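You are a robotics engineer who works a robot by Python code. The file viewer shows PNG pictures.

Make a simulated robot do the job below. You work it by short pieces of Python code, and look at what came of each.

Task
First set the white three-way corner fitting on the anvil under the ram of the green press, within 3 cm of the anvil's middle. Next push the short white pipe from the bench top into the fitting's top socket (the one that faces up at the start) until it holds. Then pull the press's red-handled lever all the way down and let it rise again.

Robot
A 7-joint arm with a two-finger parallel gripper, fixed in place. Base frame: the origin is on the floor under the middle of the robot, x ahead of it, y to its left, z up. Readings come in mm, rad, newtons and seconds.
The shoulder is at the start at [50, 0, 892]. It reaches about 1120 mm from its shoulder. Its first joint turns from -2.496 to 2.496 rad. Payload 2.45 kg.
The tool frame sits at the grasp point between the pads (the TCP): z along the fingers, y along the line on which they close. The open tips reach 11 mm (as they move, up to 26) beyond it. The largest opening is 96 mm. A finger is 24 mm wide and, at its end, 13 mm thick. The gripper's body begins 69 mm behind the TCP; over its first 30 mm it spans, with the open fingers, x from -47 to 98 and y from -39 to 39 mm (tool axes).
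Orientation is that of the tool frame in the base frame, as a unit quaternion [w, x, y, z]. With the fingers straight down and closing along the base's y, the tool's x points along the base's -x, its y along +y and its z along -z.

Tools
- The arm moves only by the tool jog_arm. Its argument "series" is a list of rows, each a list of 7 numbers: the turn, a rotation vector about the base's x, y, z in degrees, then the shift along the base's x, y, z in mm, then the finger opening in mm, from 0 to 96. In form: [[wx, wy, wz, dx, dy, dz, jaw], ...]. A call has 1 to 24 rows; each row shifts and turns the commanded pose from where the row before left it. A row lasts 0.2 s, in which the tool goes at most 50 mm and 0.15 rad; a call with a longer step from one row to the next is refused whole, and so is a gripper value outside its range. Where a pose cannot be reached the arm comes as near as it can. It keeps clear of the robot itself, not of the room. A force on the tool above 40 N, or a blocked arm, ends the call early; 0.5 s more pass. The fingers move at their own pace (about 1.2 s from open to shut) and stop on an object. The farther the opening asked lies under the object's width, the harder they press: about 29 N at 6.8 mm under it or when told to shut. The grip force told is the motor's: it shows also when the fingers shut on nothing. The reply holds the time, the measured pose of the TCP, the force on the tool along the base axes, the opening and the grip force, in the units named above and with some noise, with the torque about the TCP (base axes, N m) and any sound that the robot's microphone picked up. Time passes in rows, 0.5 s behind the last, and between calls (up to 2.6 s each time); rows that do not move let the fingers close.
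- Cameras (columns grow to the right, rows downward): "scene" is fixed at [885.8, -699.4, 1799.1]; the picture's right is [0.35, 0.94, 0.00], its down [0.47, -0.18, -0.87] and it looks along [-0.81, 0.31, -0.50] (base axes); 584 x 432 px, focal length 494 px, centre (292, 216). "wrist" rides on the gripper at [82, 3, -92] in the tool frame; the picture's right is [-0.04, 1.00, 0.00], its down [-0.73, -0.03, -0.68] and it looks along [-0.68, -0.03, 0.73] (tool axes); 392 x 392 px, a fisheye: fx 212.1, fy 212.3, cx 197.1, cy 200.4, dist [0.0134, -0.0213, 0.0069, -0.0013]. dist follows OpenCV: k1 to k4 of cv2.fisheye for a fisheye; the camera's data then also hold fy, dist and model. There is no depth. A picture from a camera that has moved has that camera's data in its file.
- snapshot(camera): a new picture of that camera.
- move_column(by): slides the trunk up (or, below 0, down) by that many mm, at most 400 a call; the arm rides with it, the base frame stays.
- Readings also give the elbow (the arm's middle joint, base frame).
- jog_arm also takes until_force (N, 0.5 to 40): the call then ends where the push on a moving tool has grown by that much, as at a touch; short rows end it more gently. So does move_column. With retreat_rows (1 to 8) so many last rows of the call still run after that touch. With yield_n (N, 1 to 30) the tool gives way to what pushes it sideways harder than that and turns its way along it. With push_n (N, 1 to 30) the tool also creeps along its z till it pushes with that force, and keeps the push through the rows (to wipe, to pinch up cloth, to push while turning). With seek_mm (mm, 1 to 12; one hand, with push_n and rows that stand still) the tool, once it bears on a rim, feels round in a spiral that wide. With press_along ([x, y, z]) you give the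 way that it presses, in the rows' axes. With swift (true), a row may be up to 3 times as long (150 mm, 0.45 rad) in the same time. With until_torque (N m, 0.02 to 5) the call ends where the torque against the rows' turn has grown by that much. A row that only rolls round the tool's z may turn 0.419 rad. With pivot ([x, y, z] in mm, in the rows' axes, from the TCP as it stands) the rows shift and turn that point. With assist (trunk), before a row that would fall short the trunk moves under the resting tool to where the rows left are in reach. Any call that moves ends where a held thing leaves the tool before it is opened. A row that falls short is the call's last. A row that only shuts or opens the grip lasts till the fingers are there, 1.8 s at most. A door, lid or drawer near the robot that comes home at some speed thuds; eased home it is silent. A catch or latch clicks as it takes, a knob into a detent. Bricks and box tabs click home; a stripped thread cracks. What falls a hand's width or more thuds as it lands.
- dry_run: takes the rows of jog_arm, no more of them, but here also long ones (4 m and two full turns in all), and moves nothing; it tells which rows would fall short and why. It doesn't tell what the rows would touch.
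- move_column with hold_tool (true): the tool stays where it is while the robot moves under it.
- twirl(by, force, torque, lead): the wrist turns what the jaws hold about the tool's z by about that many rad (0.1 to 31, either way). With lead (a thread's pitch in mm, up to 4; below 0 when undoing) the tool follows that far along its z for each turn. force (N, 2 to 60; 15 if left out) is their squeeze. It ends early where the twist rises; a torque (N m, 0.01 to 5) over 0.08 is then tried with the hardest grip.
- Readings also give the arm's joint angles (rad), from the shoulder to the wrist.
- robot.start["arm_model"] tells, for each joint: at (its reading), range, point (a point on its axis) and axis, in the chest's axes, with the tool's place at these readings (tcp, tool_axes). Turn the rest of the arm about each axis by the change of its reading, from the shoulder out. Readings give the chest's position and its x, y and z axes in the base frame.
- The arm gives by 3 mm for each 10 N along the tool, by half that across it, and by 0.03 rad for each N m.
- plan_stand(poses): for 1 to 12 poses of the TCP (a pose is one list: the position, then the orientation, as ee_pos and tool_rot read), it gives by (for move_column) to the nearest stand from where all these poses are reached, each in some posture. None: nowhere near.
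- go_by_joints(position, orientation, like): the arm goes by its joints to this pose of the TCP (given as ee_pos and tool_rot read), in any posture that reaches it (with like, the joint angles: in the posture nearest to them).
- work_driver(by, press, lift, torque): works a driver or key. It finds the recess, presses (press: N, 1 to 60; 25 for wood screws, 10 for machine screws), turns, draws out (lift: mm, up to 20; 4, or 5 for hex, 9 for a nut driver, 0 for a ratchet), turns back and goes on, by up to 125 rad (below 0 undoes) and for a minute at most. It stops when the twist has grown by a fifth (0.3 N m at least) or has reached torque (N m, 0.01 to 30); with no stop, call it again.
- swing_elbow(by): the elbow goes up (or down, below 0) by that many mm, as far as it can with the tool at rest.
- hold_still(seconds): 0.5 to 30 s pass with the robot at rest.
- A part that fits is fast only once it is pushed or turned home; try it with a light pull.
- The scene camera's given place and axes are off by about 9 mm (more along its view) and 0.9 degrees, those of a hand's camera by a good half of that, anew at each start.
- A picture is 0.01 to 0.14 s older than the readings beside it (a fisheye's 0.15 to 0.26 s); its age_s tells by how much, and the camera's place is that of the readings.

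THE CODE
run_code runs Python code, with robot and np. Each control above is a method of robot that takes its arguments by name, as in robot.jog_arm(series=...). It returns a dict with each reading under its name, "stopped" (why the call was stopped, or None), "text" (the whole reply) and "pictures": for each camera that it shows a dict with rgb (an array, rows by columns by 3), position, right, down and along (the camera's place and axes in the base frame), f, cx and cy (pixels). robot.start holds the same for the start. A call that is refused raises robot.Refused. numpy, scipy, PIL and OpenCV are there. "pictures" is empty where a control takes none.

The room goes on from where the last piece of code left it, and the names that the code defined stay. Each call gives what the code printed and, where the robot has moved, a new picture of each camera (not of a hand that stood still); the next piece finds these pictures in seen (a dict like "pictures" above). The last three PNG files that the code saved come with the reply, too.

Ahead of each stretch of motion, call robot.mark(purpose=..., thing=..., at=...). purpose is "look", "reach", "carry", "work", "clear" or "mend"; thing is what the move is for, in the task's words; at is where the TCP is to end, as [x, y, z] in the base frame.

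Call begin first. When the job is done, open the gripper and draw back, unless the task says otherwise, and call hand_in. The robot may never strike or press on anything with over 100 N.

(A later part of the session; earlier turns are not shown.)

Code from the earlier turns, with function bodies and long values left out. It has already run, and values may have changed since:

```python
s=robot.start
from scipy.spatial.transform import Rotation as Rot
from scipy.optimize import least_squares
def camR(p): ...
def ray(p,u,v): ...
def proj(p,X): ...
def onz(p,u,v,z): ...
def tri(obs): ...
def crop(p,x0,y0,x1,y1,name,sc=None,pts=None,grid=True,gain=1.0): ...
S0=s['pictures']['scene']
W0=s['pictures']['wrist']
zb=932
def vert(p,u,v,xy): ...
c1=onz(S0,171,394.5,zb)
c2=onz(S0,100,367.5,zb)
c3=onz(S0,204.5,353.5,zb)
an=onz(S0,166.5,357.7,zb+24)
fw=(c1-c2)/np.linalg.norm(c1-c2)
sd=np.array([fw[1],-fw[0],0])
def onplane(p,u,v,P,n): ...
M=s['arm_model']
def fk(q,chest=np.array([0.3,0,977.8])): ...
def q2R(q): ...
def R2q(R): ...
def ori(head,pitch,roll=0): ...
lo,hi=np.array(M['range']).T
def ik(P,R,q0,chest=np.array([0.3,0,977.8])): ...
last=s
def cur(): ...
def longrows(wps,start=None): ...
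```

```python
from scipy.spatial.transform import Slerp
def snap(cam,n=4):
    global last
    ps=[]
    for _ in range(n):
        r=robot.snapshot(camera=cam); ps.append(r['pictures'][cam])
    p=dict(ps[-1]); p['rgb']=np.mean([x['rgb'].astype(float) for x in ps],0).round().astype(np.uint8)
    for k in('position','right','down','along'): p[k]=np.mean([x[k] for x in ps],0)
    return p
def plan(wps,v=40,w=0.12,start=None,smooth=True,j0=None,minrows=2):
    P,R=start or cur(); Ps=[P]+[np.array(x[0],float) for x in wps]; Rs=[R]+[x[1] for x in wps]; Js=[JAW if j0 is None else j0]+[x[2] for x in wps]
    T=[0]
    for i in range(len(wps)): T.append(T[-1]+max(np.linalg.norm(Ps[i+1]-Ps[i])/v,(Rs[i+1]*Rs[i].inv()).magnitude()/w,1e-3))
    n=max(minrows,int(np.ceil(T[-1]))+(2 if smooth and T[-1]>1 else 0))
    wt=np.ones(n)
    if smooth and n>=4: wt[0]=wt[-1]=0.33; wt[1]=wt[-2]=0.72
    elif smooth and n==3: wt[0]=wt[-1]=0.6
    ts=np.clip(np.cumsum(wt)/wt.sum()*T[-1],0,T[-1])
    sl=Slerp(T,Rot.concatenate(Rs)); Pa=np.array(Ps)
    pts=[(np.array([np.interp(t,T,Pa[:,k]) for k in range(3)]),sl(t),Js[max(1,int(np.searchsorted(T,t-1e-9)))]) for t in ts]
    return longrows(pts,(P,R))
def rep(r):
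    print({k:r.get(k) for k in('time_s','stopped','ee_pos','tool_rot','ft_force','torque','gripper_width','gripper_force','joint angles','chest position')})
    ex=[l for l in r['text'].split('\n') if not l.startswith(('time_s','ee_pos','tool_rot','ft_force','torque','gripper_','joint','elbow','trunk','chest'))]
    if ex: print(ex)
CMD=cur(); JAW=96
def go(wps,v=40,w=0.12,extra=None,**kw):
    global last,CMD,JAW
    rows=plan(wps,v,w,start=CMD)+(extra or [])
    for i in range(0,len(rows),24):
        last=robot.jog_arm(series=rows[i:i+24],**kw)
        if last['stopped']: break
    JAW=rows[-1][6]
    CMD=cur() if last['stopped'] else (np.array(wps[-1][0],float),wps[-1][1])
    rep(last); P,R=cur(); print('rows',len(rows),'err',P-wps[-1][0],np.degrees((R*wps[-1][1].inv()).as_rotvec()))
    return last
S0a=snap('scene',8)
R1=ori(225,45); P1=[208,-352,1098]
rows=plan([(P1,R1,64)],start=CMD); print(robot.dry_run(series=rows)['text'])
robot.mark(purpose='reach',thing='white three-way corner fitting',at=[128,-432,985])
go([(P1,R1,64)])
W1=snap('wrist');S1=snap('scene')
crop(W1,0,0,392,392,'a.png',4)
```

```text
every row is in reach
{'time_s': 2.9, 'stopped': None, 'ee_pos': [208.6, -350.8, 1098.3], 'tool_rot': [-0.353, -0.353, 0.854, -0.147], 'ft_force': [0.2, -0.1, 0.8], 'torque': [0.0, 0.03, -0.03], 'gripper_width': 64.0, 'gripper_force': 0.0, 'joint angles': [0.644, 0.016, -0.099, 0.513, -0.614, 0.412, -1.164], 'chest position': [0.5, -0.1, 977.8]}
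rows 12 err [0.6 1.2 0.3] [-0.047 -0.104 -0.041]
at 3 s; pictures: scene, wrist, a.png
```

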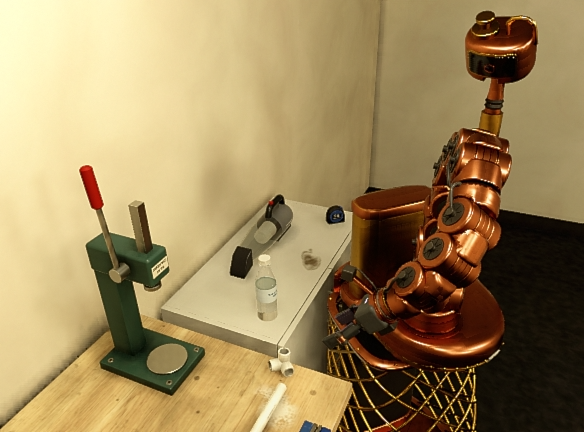

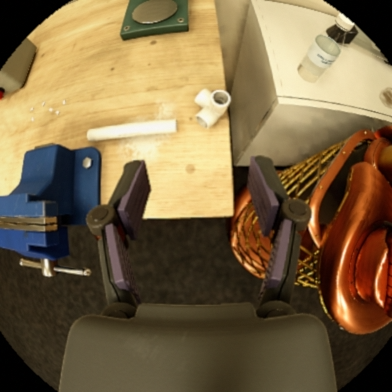

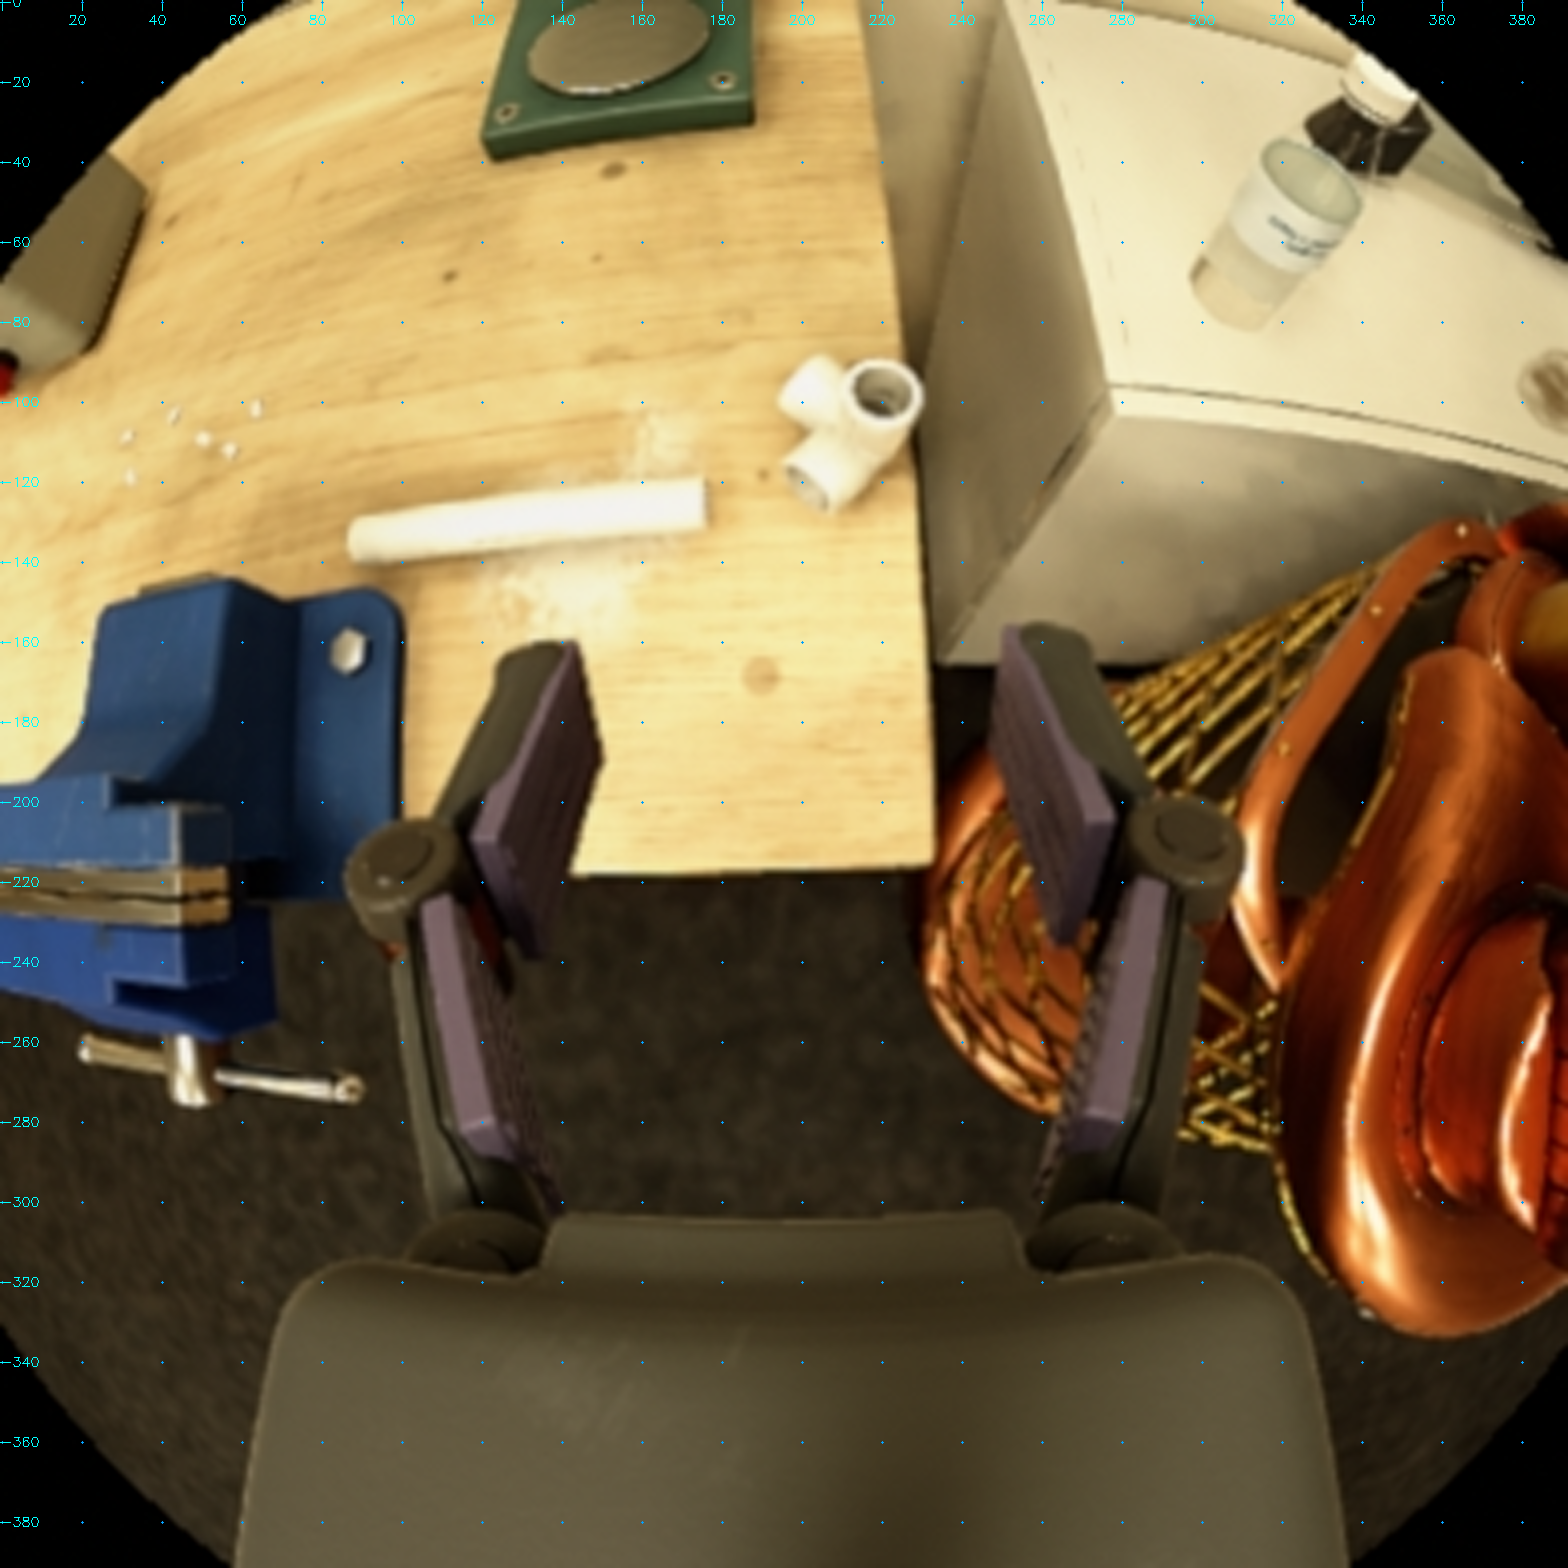

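```python
def blob(p,u,v,r=4,ch=None,sign=-1):
    g=p['rgb'].astype(float); g=g.mean(2) if ch is None else g[...,ch]
    for _ in range(4):
        yy,xx=np.mgrid[0:g.shape[0],0:g.shape[1]]; d=np.hypot(xx-u,yy-v)
        bg=np.median(g[(d>r)&(d<r+2)]); w=sign*(g-bg)*(d<=r); w=np.clip(w-0.3*w.max(),0,None)
        u,v=(w*xx).sum()/w.sum(),(w*yy).sum()/w.sum()
    return float(u),float(v)
F={'A':{'S':blob(S0a,312.5,392.3,5),'W1':blob(W1,190,168.3,7)},
'B':{'S':blob(S0a,196.3,377.5,4),'W1':blob(W1,152.8,41.8,4)},
'C':{'S':blob(S0a,280,380,2),'W1':blob(W1,190.3,118,2.5)},
'D':{'S':blob(S0a,197.3,411.5,3),'W1':blob(W1,111.8,68.3,3)},
'E':{'S':blob(S0a,217.7,387,2),'W1':blob(W1,148.8,63.8,2)},
'cor':{'S':(351.7,383),'W1':(232.8,215)},
'b1':{'S':(168.6,381.6),'W1':(126,27.3)},'b2':{'S':(196,349),'W1':(180.2,19.3)},
'fit':{'S':(283.6,351),'W1':(220.4,97.7)}}
for k,f in F.items(): print(k,np.array(f['S']),np.array(f['W1']),*tri([(S0a,*f['S']),(W1,*f['W1'])]))
crop(W1,170,75,250,140,'a.png',16,gain=.9)
crop(W1,75,100,190,155,'b.png',12,gain=.9)
crop(S1,300,255,420,360,'c.png',12,gain=1.5)
```

```text
A [312.648 392.242] [190.346 168.658] [ 186.65  -394.545  905.034] [8.399390959388064, 8.398743735326402]
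B [196.244 377.524] [153.026  41.946] [  53.558 -625.993  910.304] [8.228490247775742, 8.228374446318103]
C [280.146 380.   ] [190.441 118.197] [ 129.663 -450.491  909.856] [8.69278255844409, 8.692312715717819]
D [197.446 411.593] [111.968  68.629] [ 145.213 -642.895  907.691] [8.485201562190268, 8.485108849375083]
E [217.573 386.929] [148.84  64.08] [  97.425 -587.004  909.686] [8.200222168223954, 8.200035854478545]
cor [351.7 383. ] [232.8 215. ] [ 191.434 -299.     897.173] [7.8327907303494015, 7.8320814824160125]
b1 [168.6 381.6] [126.   27.3] [  66.02  -687.467  934.822] [8.124238155011742, 8.124243834258536]
b2 [196 349] [180.2  19.3] [  -7.24  -610.664  938.075] [7.857555858195067, 7.857455240711132]
fit [283.6 351. ] [220.4  97.7] [  92.599 -426.763  957.921] [7.808846391893297, 7.8084909422173014]
at 3 s; pictures: a.png, b.png, c.png
```

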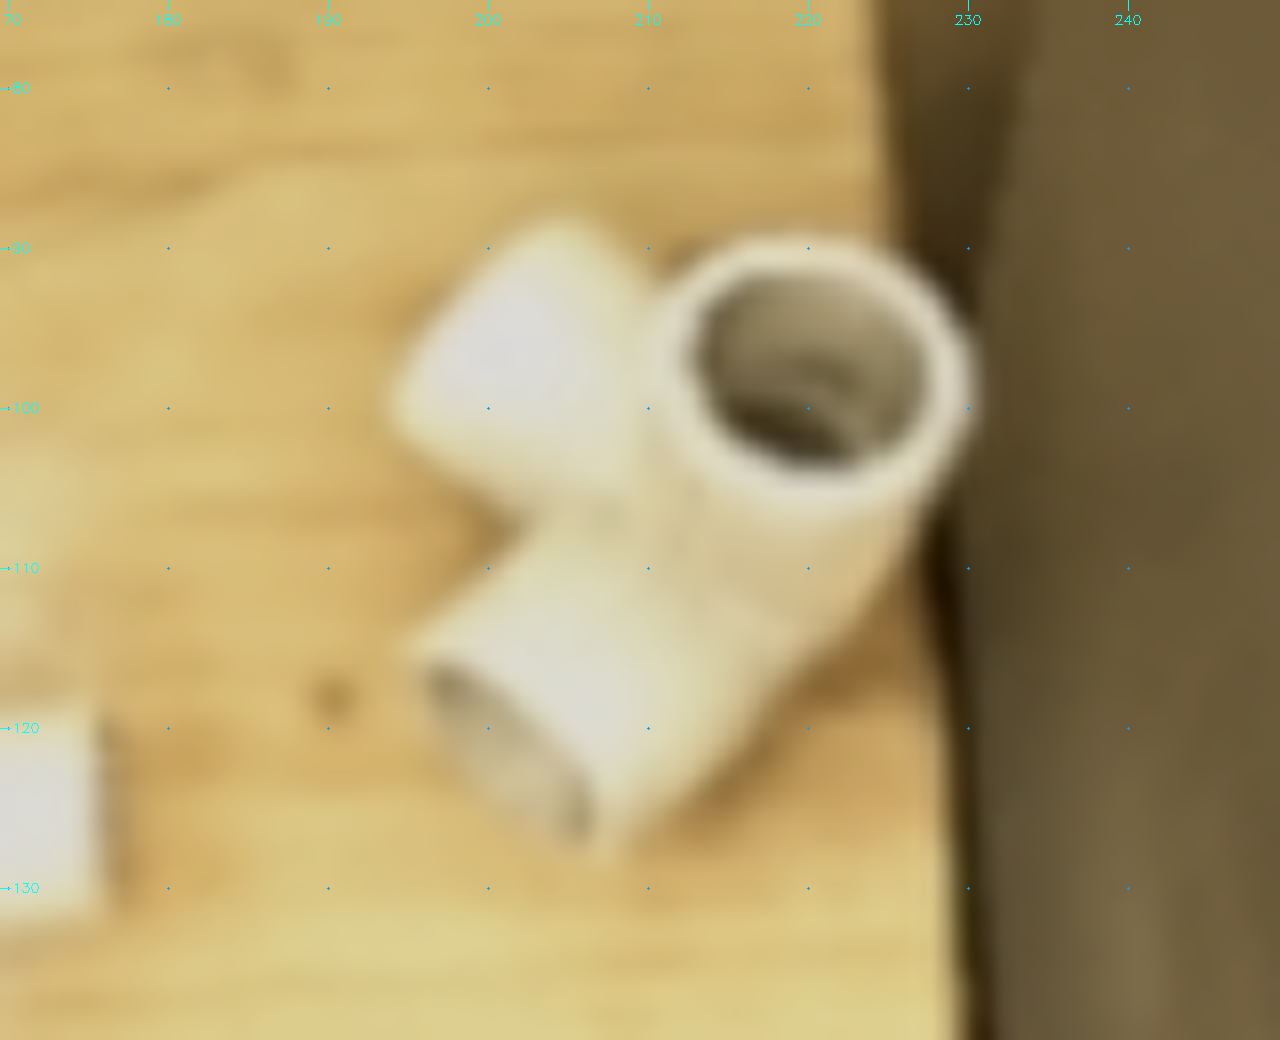

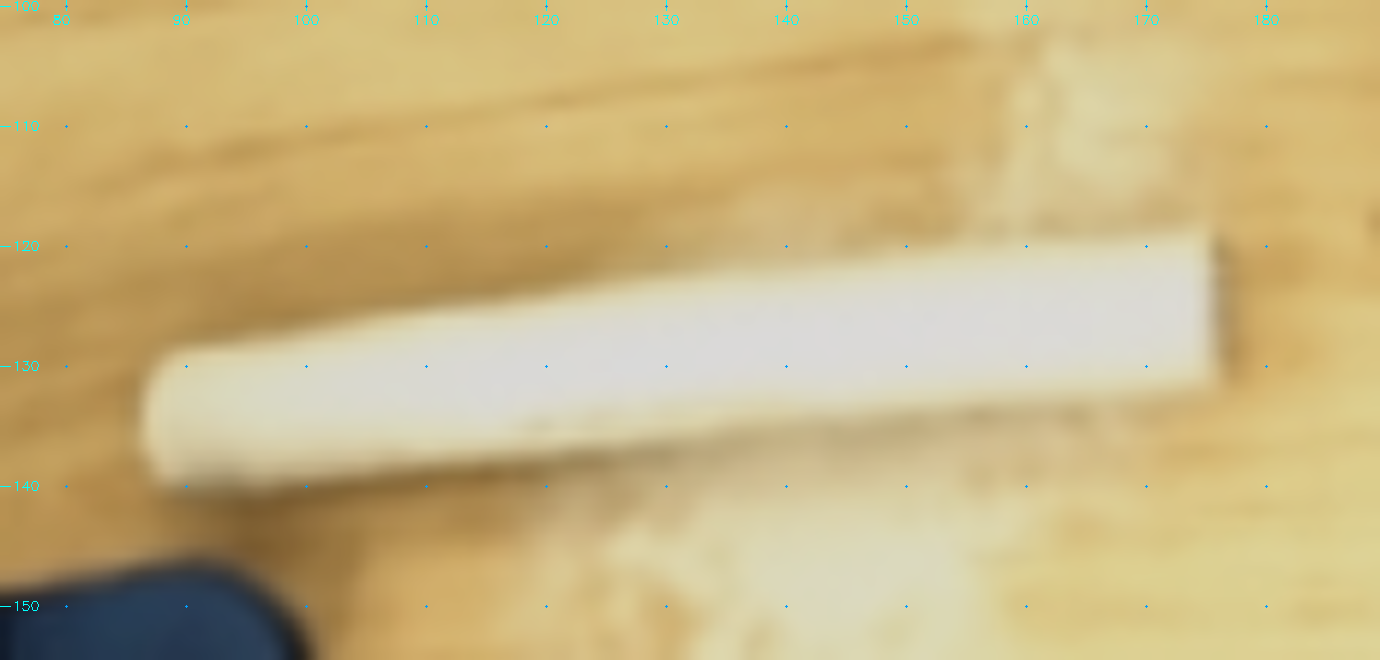

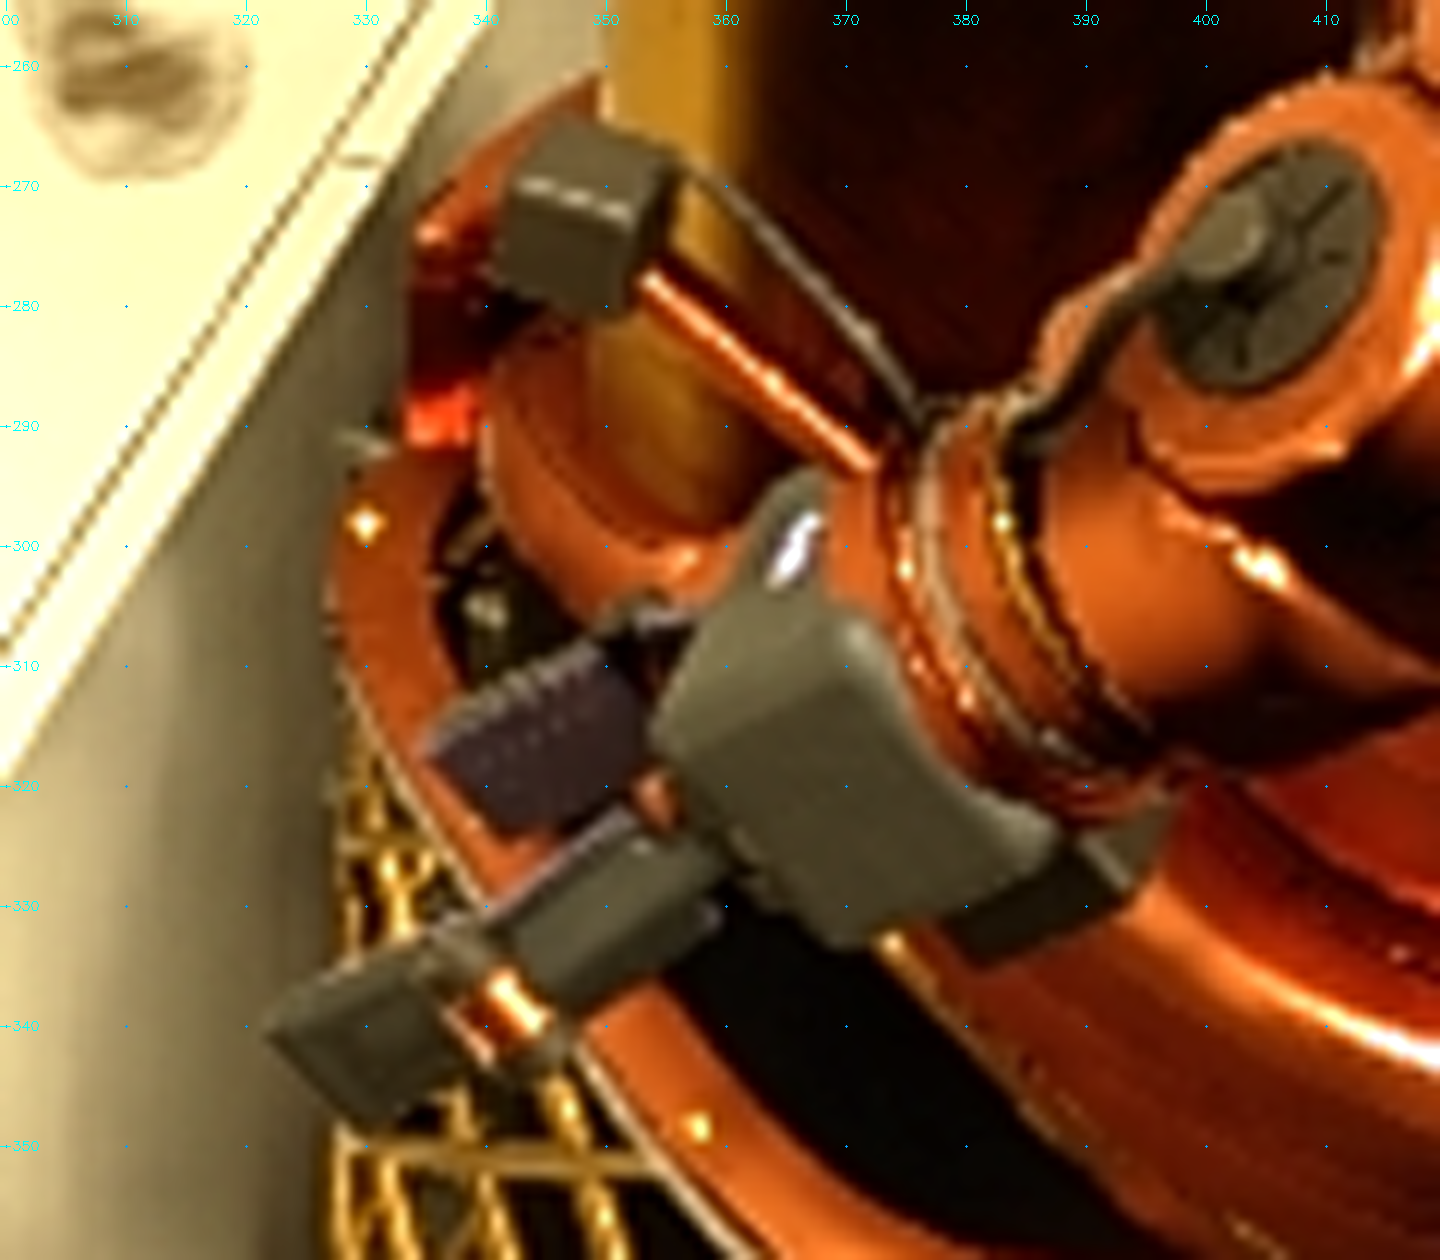

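```python
crop(W1,105,145,295,250,'a.png',8,gain=2.2)
crop(W0,70,155,330,265,'b.png',6,gain=3)
crop(S0a,450,320,550,420,'c.png',12,gain=2.2)
L1=last
for p,r in((W0,s),(W1,L1)):
    R=q2R(r['tool_rot']);print(R.inv().apply(p['position']-r['ee_pos']),R.inv().apply(camR(p)))
print(robot.snapshot(camera='wrist')['text'])
```

```text
[ 80.1     2.988 -94.094] [[-0.041  0.999  0.003]
 [-0.733 -0.029 -0.68 ]
 [-0.679 -0.03   0.734]]
[ 82.329   1.191 -91.051] [[-0.04   0.999 -0.   ]
 [-0.735 -0.03  -0.678]
 [-0.677 -0.027  0.735]]
taken
at 3 s; pictures: a.png, b.png, c.png
```

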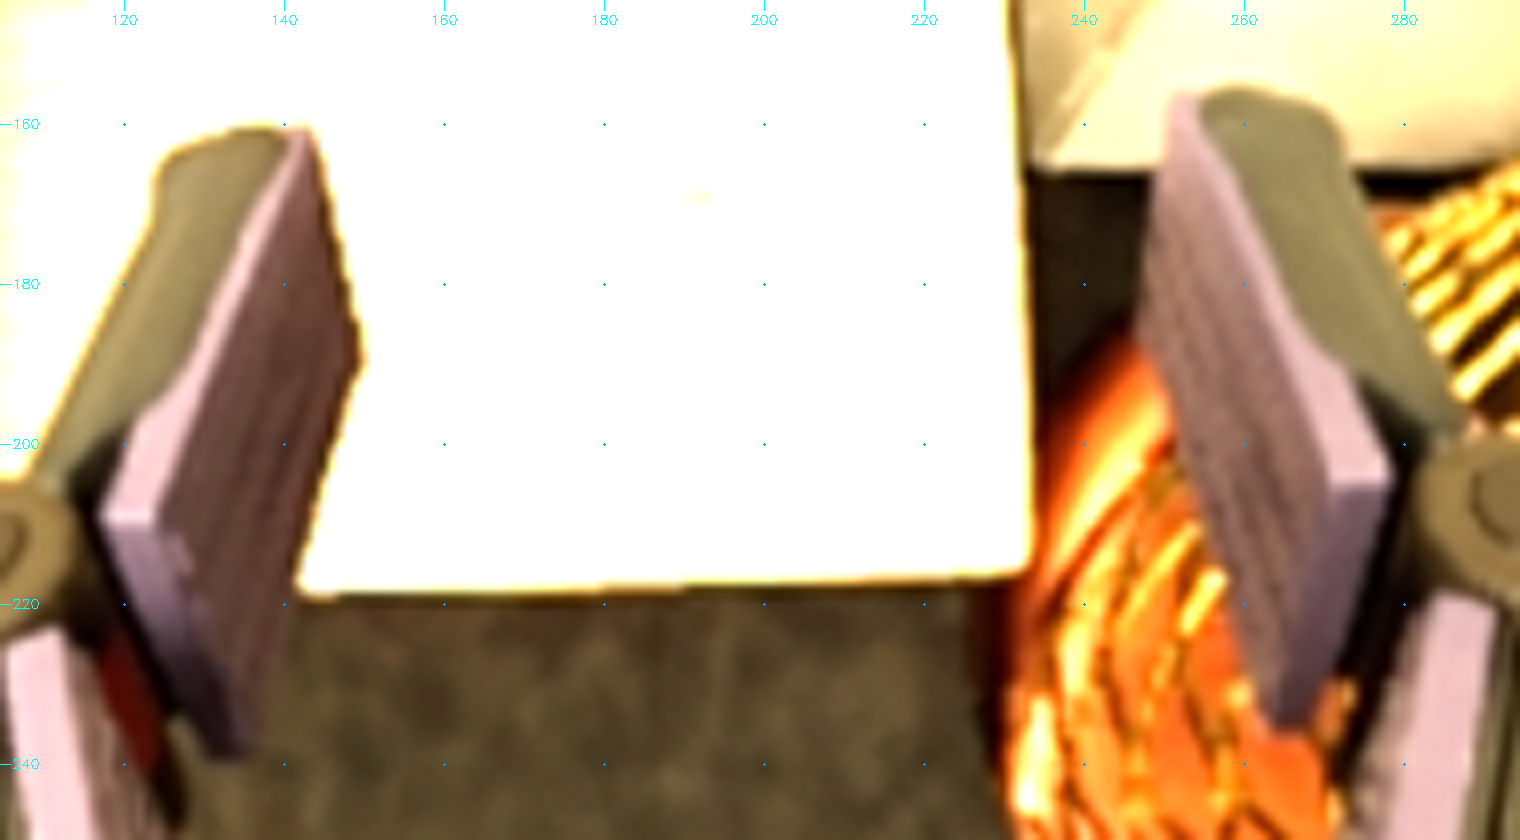

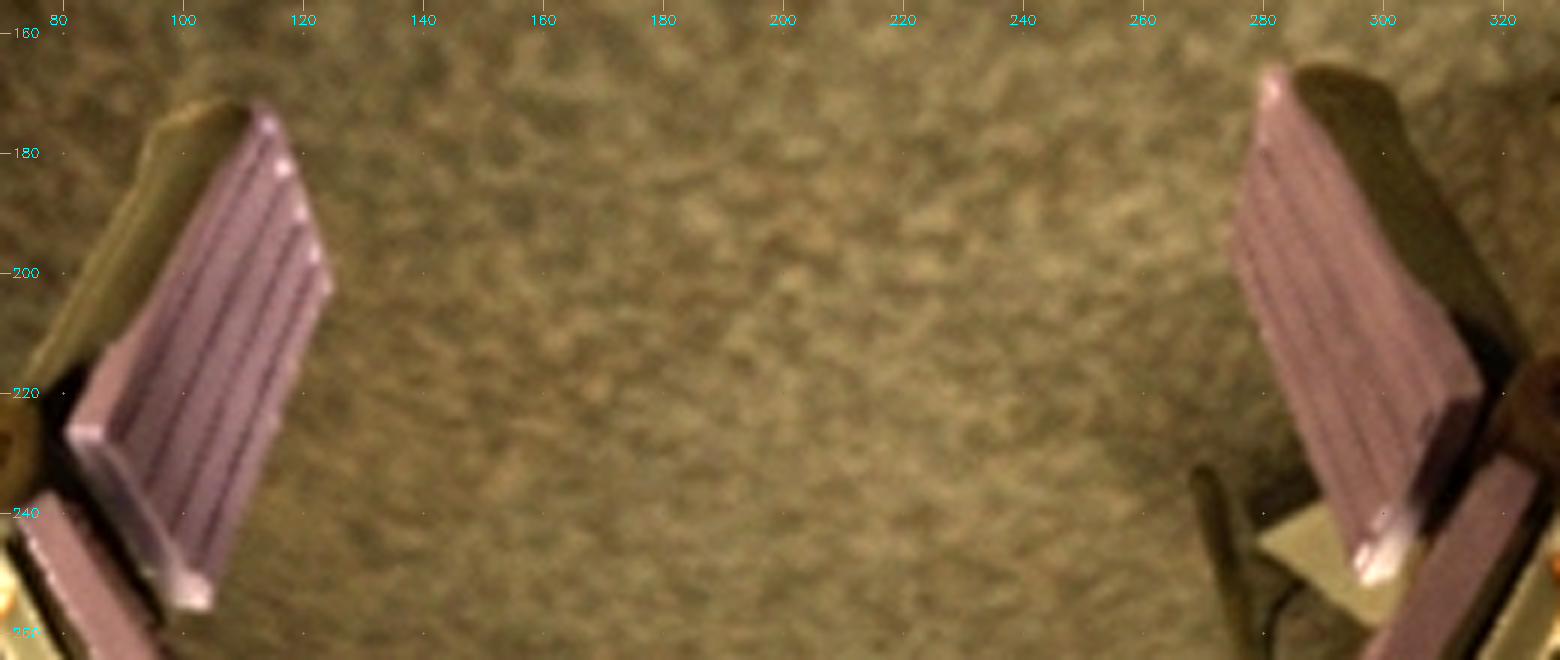

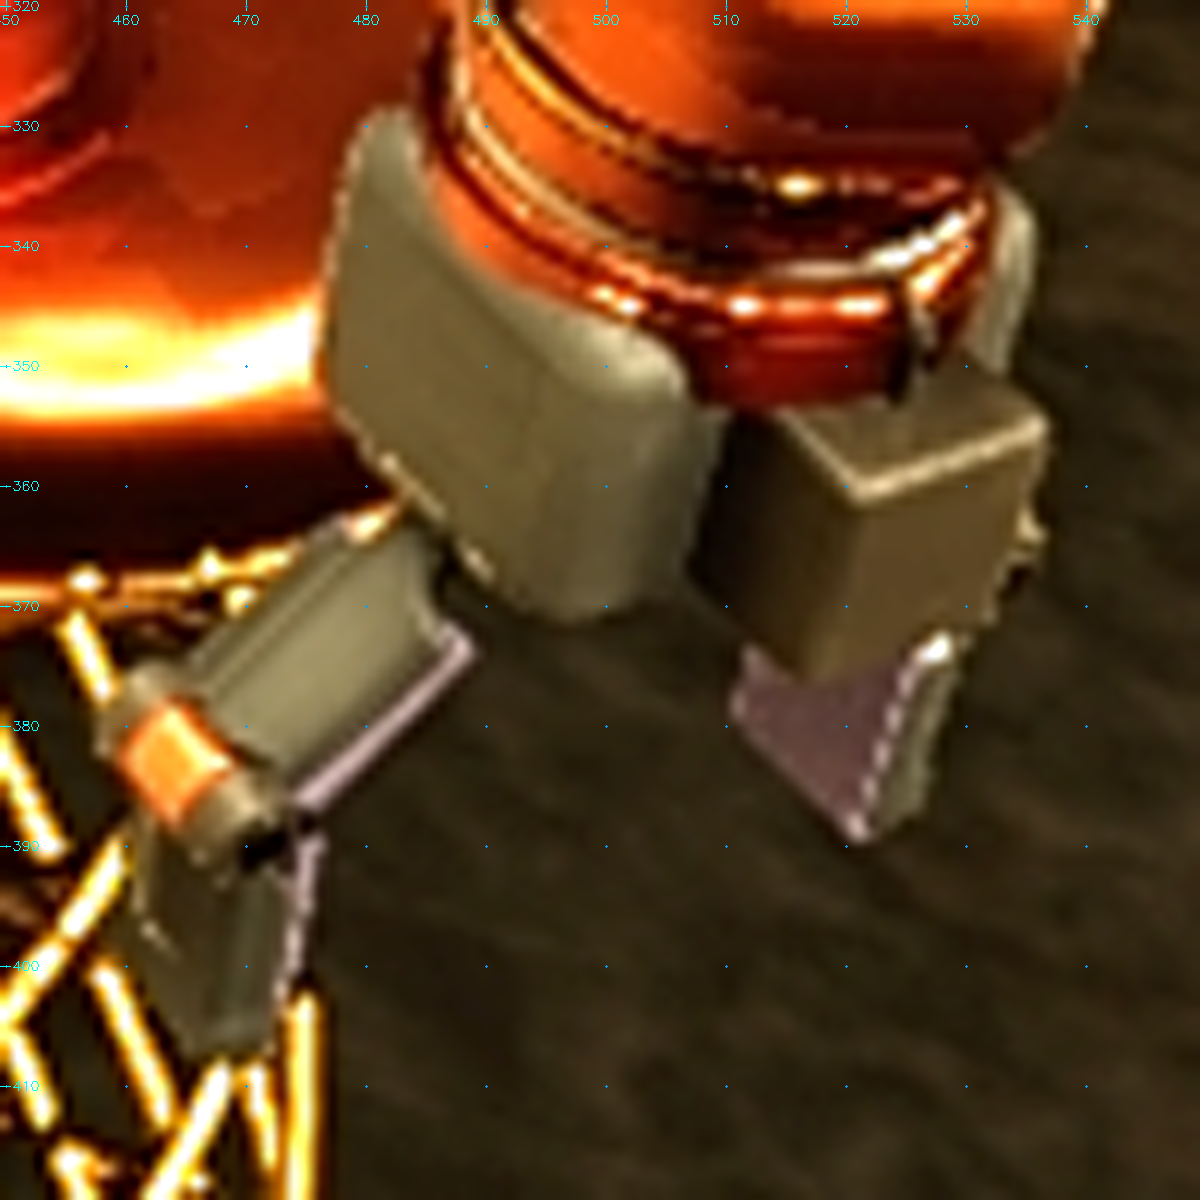

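```python
for i in range(4):
    r=robot.snapshot(camera='wrist'); p=r['pictures']['wrist']; print(p['position'],p['along'],[k for k in r])
print(seen['wrist']['position'],{k:v['position'] for k,v in L1['pictures'].items()})
Cn=np.array([82,3,-92.]); RCn=Rot.from_matrix(np.array([[-0.0405,0.999,0.0015],[-0.734,-0.0295,-0.679],[-0.678,-0.0285,0.7345]]).T)
pads={96.2:[((1,-1,1),(114.3,171.8)),((-1,-1,1),(124.8,202.3)),((1,1,1),(280.3,165.3)),((-1,1,1),(274,196)),((1,-1,0),(86.5,227)),((-1,-1,0),(104.5,255.8)),((1,1,0),(309.8,221)),((-1,1,0),(295.3,251.5))],
64:[((1,-1,1),(143.5,160.3)),((-1,-1,1),(150.3,189.5)),((1,1,1),(250.7,156)),((-1,1,1),(246.3,185.5)),((1,-1,0),(123.8,210)),((-1,-1,0),(135.8,239.2)),((1,1,0),(270.7,205.2)),((-1,1,0),(262.8,235.3))]}
Wt=dict(W1);Wt['position']=Cn;Wt['right'],Wt['down'],Wt['along']=RCn.as_matrix().T
for w,l in pads.items():
    for (sx,sy,t),uv in l: print(w,sx,sy,t,onplane(Wt,*uv,np.array([0,sy*w/2,0]),np.array([0,1.,0])))
```

```text
[ 211.9 -345.5 1220.9] [-0.008 -0.049 -0.999] ['stopped', 'text', 'taken', 'pictures']
[ 211.9 -345.5 1220.9] [-0.008 -0.049 -0.999] ['stopped', 'text', 'taken', 'pictures']
[ 211.9 -345.5 1220.9] [-0.008 -0.049 -0.999] ['stopped', 'text', 'taken', 'pictures']
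[ 211.9 -345.5 1220.9] [-0.008 -0.049 -0.999] ['stopped', 'text', 'taken', 'pictures']
[ 211.9 -345.5 1220.9] {}
96.2 1 -1 1 [ 16.99  -48.1     5.039]
96.2 -1 -1 1 [ -7.509 -48.1     5.147]
96.2 1 1 1 [17.068 48.1    5.977]
96.2 -1 1 1 [-5.175 48.1    4.43 ]
96.2 1 -1 0 [ 18.492 -48.1   -38.275]
96.2 -1 -1 0 [ -4.326 -48.1   -38.276]
96.2 1 1 0 [ 18.666  48.1   -38.29 ]
96.2 -1 1 0 [ -3.297  48.1   -38.935]
64 1 -1 1 [ 17.345 -32.     14.88 ]
64 -1 -1 1 [ -5.867 -32.     15.227]
64 1 1 1 [17.826 32.    14.825]
64 -1 1 1 [-5.814 32.    16.279]
64 1 -1 0 [ 19.266 -32.    -28.9  ]
64 -1 -1 0 [ -2.321 -32.    -28.634]
64 1 1 0 [ 19.91  32.   -29.14]
64 -1 1 0 [ -0.016  32.    -29.892]
at 3 s; pictures: none, as the robot has not moved
```

```python
def pose_of(r): return np.array(r['ee_pos']),q2R(r['tool_rot'])
V={'W0':(W0,pose_of(s)),'W1':(W1,pose_of(L1))}
bench=['A','B','C','D','E','cor']
# pad tip corners seen by the scene camera: (view, sx, sy, width, uv)
SG=[('W0',1,1,96.2,(510.5,378.5)),('W0',-1,1,96.2,(520.8,389.3)),('W0',-1,-1,96.2,(472.6,406.5)),('W1',1,1,64,(334.3,317.2)),('W1',-1,1,64,(341.3,324))]
def mk(p,pos,R):
    q=dict(p);q['position']=pos;q['right'],q['down'],q['along']=R.as_matrix().T;return q
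def Scam(x,p=None): return mk(p or S0a,S0['position']+camR(S0).T@x[0:3],Rot.from_matrix(camR(S0).T)*Rot.from_rotvec(np.radians(x[3:6])))
def Tcam(x,p=None): return mk(p or W1,Cn+RCn.apply(x[6:9]),RCn*Rot.from_rotvec(np.radians(x[9:12])))
MODE='ee'
def Wcam(x,p,pose,d=np.zeros(6)):
    if MODE=='ee': P,R=pose
    else:
        R=Rot.from_matrix(camR(p).T)*RCn.inv();P=p['position']-R.apply(Cn)
    P=P+d[:3];R=Rot.from_rotvec(np.radians(d[3:]))*R
    return mk(p,P+R.apply(Cn+RCn.apply(x[6:9])),R*RCn*Rot.from_rotvec(np.radians(x[9:12])))
def BA(verbose=True):
    global X,PT,CAM,ZB
    ks=list(F);vs=list(V)
    def unpack(x):
        cams={v:Wcam(x,*V[v],x[18+6*i:24+6*i]) for i,v in enumerate(vs)};cams['S']=Scam(x)
        o=18+6*len(vs);return cams,{k:x[o+3*i:o+3*i+3] for i,k in enumerate(ks)}
    def res(x,split=False):
        cams,pt=unpack(x);r={}
        r['prior']=np.r_[x[:3]/[6,6,12],x[3:6]/.7,x[6:9]/[3,3,7],x[9:12]/.4,(x[13]-11)/1,(x[15]-11.7)/.4]
        for i,v in enumerate(vs): r['pose'+v]=x[18+6*i:24+6*i]/[.6,.6,.6,.12,.12,.12]
        tip={96.2:x[13],64:x[14]};T=Tcam(x)
        r['pads']=np.concatenate([(proj(T,[sx*(x[15] if t else x[17]),sy*w/2,tip[w]-(0 if t else x[16])])[0]-uv)/.8 for w,l in pads.items() for (sx,sy,t),uv in l])
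        r['sg']=np.concatenate([(proj(cams['S'],V[v][1][0]+V[v][1][1].apply([sx*x[15],sy*w/2,tip[w]]))[0]-uv)/.8 for v,sx,sy,w,uv in SG])
        for k in ks:
            r[k]=np.concatenate([(proj(cams[v],pt[k])[0]-uv)/.4 for v,uv in F[k].items()])
            if k in bench: r[k]=np.r_[r[k],(pt[k][2]-x[12])/(.1 if k!='cor' else 1)]
        return r if split else np.concatenate(list(r.values()))
    x0=np.r_[np.zeros(12),905,11,21,11.7,44,11,np.zeros(6*len(vs))]
    cams,_=unpack(x0)
    x0=np.r_[x0,np.concatenate([tri([(cams[v],*uv) for v,uv in F[k].items()])[0] for k in ks])]
    o=least_squares(res,x0,loss='soft_l1',f_scale=2);X=o.x;CAM,PT=unpack(X);ZB=X[12]
    sd=np.sqrt(np.diag(np.linalg.inv(o.jac.T@o.jac)))
    print(MODE,'cost',o.cost,'scene',X[:6],'wrist',X[6:12],'zb',ZB,sd[12],X[13:18])
    if verbose:
        r=res(X,True)
        for k in r: print(k,PT.get(k,''),r[k].round(1))
BA()
print('pipe',onz(CAM['W1'],176,125.3,ZB+10.6),onz(CAM['W1'],88.7,134.3,ZB+10.6))
print('anvil',onz(CAM['S'],166.5,357.7,ZB+26),onz(CAM['W1'],154,11,ZB+26))
```

```text
ee cost 22.487799273129948 scene [ 1.919  0.965 -6.568  0.132 -0.53   1.063] wrist [ 0.396  0.849 10.01   0.319 -0.096  0.236] zb 894.7018538901056 2.474297887971999 [10.874 21.545 11.473 41.952 11.107]
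prior  [ 0.3  0.2 -0.5  0.2 -0.8  1.5  0.1  0.3  1.4  0.8 -0.2  0.6 -0.1 -0.6]
poseW0  [-0. -0. -0. -0. -0.  0.]
poseW1  [ 0.3  0.4 -0.1  0.3 -0.3 -0.1]
pads  [-1.5 -0.3 -2.  -1.7  2.  -0.1  0.9 -0.2  0.7  0.9  0.2  0.1 -0.2  0.1 -0.4 -0.8 -0.6 -0.9 -0.5 -0.4  0.3 -0.7  1.1  0.4  2.  -0.2  1.9  0.9 -1.8
  0.  -2.5  1.4]
sg  [ 0.2  0.4 -0.4 -0.6  0.4  0.2  0.6 -0.5  0.6  0.8]
A [ 180.728 -400.366  894.703] [-0.1  0.2  0.1  0.   0. ]
B [  39.379 -638.357  894.702] [-0.  0.  0.  0.  0.]
C [ 120.086 -457.506  894.706] [-0.5  0.3  0.3  0.3  0. ]
D [ 135.366 -654.616  894.7  ] [ 0.1 -0.1 -0.2 -0.  -0. ]
E [  85.624 -597.82   894.702] [ 0.1  0.2  0.  -0.2  0. ]
cor [ 188.574 -305.9    894.278] [-0.3 -0.6 -0.2  0.3 -0.4]
b1 [  52.631 -701.119  921.263] [-0. -0. -0.  0.]
b2 [ -25.263 -623.124  921.253] [-0.1 -0.2 -0.1  0.2]
fit [  80.944 -432.585  941.647] [ 0.2  0.2  0.  -0.2]
pipe [ 146.733 -462.313  905.302] [ 252.781 -570.993  905.302]
anvil [ -23.615 -694.79   920.702] [ -17.601 -693.942  920.702]
at 3 s; pictures: none, as the robot has not moved
```

```python
SC=CAM['S']
c1=onz(SC,171,394.5,ZB); c2=onz(SC,100,367.5,ZB); c3=onz(SC,204.5,353.5,ZB)
sd=PT['b1']-PT['b2'];sd[2]=0;sd/=np.linalg.norm(sd);fw=np.array([-sd[1],sd[0],0]);print(sd,fw,(c1-c2)/np.linalg.norm(c1-c2))
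for h in (26,29,32): print(h,onz(SC,166.5,357.7,ZB+h),onz(CAM['W1'],154,11,ZB+h))
an=onz(SC,166.5,357.7,ZB+30)
rb=vert(SC,152,286,an);print('ram bottom',rb,'ram top',vert(SC,135.5,203,an))
print('head front bottom corner',onplane(SC,152,286,an+sd*32,sd)-an,'top',onplane(SC,147,260,an+sd*32,sd)-an)
P,R=V['W1'][1]
for uv in [(341,278.5),(343,268.5),(346,264.5),(356,268),(351.5,281)]:
    print(uv,R.inv().apply(onplane(SC,*uv,P+R.apply([0,3,0]),R.apply([0,1,0]))-P))
ft=PT['fit'].copy()
for hd,pt in((225,35),(225,30),(215,30)):
    R=ori(hd,pt);H=ori(hd,0).apply([0,0,1]);G=np.r_[ft[:2],ZB+52]-13*H;A=np.r_[an[:2],an[2]+52]-13*H
    wps=[(G-R.apply([0,0,60])+[0,0,20],R,50),(G,R,50),(G+[0,0,50],R,50),(A+[0,0,15],R,50),(A,R,50)]
    q=np.array(last['joint angles'])
    for p,r,j in wps:
        q,e=ik(np.array(p),r,q);print(p,q,round(e,1))
    print(hd,pt,robot.dry_run(series=longrows(wps))['text'])
```

```text
[ 0.707 -0.708  0.   ] [0.708 0.707 0.   ] [ 0.701  0.713 -0.   ]
26 [ -23.615 -694.79   920.702] [ -17.601 -693.942  920.702]
29 [ -20.496 -694.807  923.702] [ -15.234 -690.319  923.702]
32 [ -17.377 -694.824  926.702] [ -12.867 -686.695  926.702]
ram bottom [ -19.455 -694.564 1140.124] ram top [ -19.45  -693.802 1345.109]
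head front bottom corner [ 45.273  -0.011 248.267] top [ 45.829   0.544 313.829]
(341, 278.5) [ 87.009   3.    -82.709]
(343, 268.5) [ 102.125    3.    -102.454]
(346, 264.5) [ 105.824    3.    -114.109]
(356, 268) [  89.96     3.    -126.305]
(351.5, 281) [ 72.163   3.    -97.896]
[ 124.89  -388.639 1001.116] [ 0.882  0.23  -0.406  0.569 -0.628  0.163 -0.58 ] 0.1
[  90.136 -423.393  946.702] [ 1.104  0.28  -0.543  0.549 -0.601  0.115 -0.488] 0.1
[  90.136 -423.393  996.702] [ 1.06   0.234 -0.468  0.56  -0.654  0.13  -0.597] 0.0
[ -10.264 -685.62   991.702] [ 1.655  0.29  -0.302  0.263 -0.69   0.298 -1.507] 0.1
[ -10.264 -685.62   976.702] [ 1.658  0.299 -0.307  0.264 -0.716  0.294 -1.467] 0.0
225 35 every row is in reach
[ 126.878 -386.65   996.702] [ 0.849  0.255 -0.439  0.574 -0.656  0.174 -0.44 ] 0.2
[  90.136 -423.393  946.702] [ 1.08   0.301 -0.574  0.556 -0.667  0.132 -0.322] 0.1
[  90.136 -423.393  996.702] [ 1.037  0.257 -0.511  0.57  -0.715  0.135 -0.418] 0.0
[ -10.264 -685.62   991.702] [ 1.65   0.297 -0.333  0.281 -0.825  0.292 -1.318] 0.1
[ -10.264 -685.62   976.702] [ 1.655  0.307 -0.339  0.281 -0.852  0.29  -1.277] 0.0
225 30 every row is in reach
[ 134.157 -395.325  996.702] [ 0.756  0.244 -0.173  0.539 -0.892  0.316 -0.384] 0.1
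[  91.593 -425.129  946.702] [ 0.886  0.3   -0.207  0.559 -1.114  0.267 -0.09 ] 0.0
[  91.593 -425.129  996.702] [ 0.881  0.25  -0.188  0.556 -1.043  0.284 -0.286] 0.0
[  -8.807 -687.356  991.702] [ 1.386  0.326 -0.106  0.257 -1.049  0.368 -1.306] 0.1
[  -8.807 -687.356  976.702] [ 1.388  0.336 -0.108  0.256 -1.063  0.366 -1.277] 0.0
215 30 every row is in reach
at 3 s; pictures: scene, wrist
```

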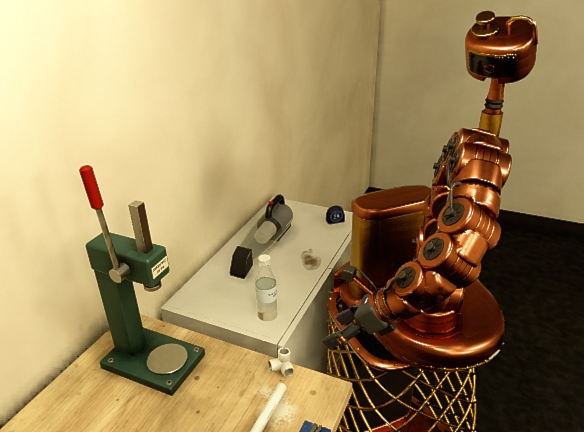

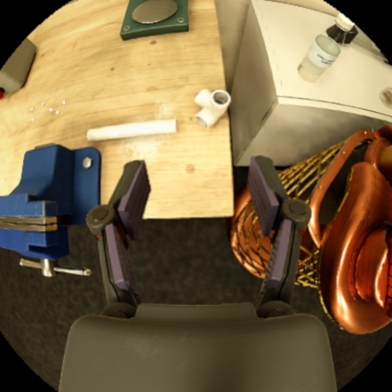

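```python
RG=ori(225,35);H=ori(225,0).apply([0,0,1]);G=np.r_[ft[:2],ZB+52]-13*H
robot.mark(purpose='reach',thing='white three-way corner fitting',at=G.round().tolist())
go([(G-RG.apply([0,0,55])+[0,0,18],RG,50)])
W2=snap('wrist');S2=snap('scene');V['W2']=(W2,pose_of(last))
P,R=cur();print(R.inv().apply(W2['position']-P))
c=Wcam(X,*V['W2']);pp=proj(c,list(PT.values()));print(dict(zip(PT,pp.round(1).tolist())))
crop(W2,0,0,392,392,'a.png',4,pts=pp)
```

```text
{'time_s': 4.6, 'stopped': None, 'ee_pos': [122.2, -390.0, 998.6], 'tool_rot': [-0.427, -0.337, 0.82, -0.178], 'ft_force': [-0.4, -1.0, 0.2], 'torque': [-0.04, -0.01, -0.03], 'gripper_width': 49.8, 'gripper_force': 0.0, 'joint angles': [0.766, 0.07, -0.312, 0.623, -0.604, 0.211, -0.913], 'chest position': [0.2, 0.0, 977.8]}
rows 6 err [0.207 1.535 2.351] [-0.246 -0.087 -0.194]
[ 81.105   0.738 -89.996]
{'A': [154.7, 254.8], 'B': [119.9, 68.6], 'C': [157.4, 176.5], 'D': [68.1, 104.9], 'E': [110.2, 97.7], 'cor': [216.9, 322.3], 'b1': [89.2, 51.4], 'b2': [154.0, 37.3], 'fit': [197.0, 145.9]}
at 5 s; pictures: scene, wrist, a.png
```

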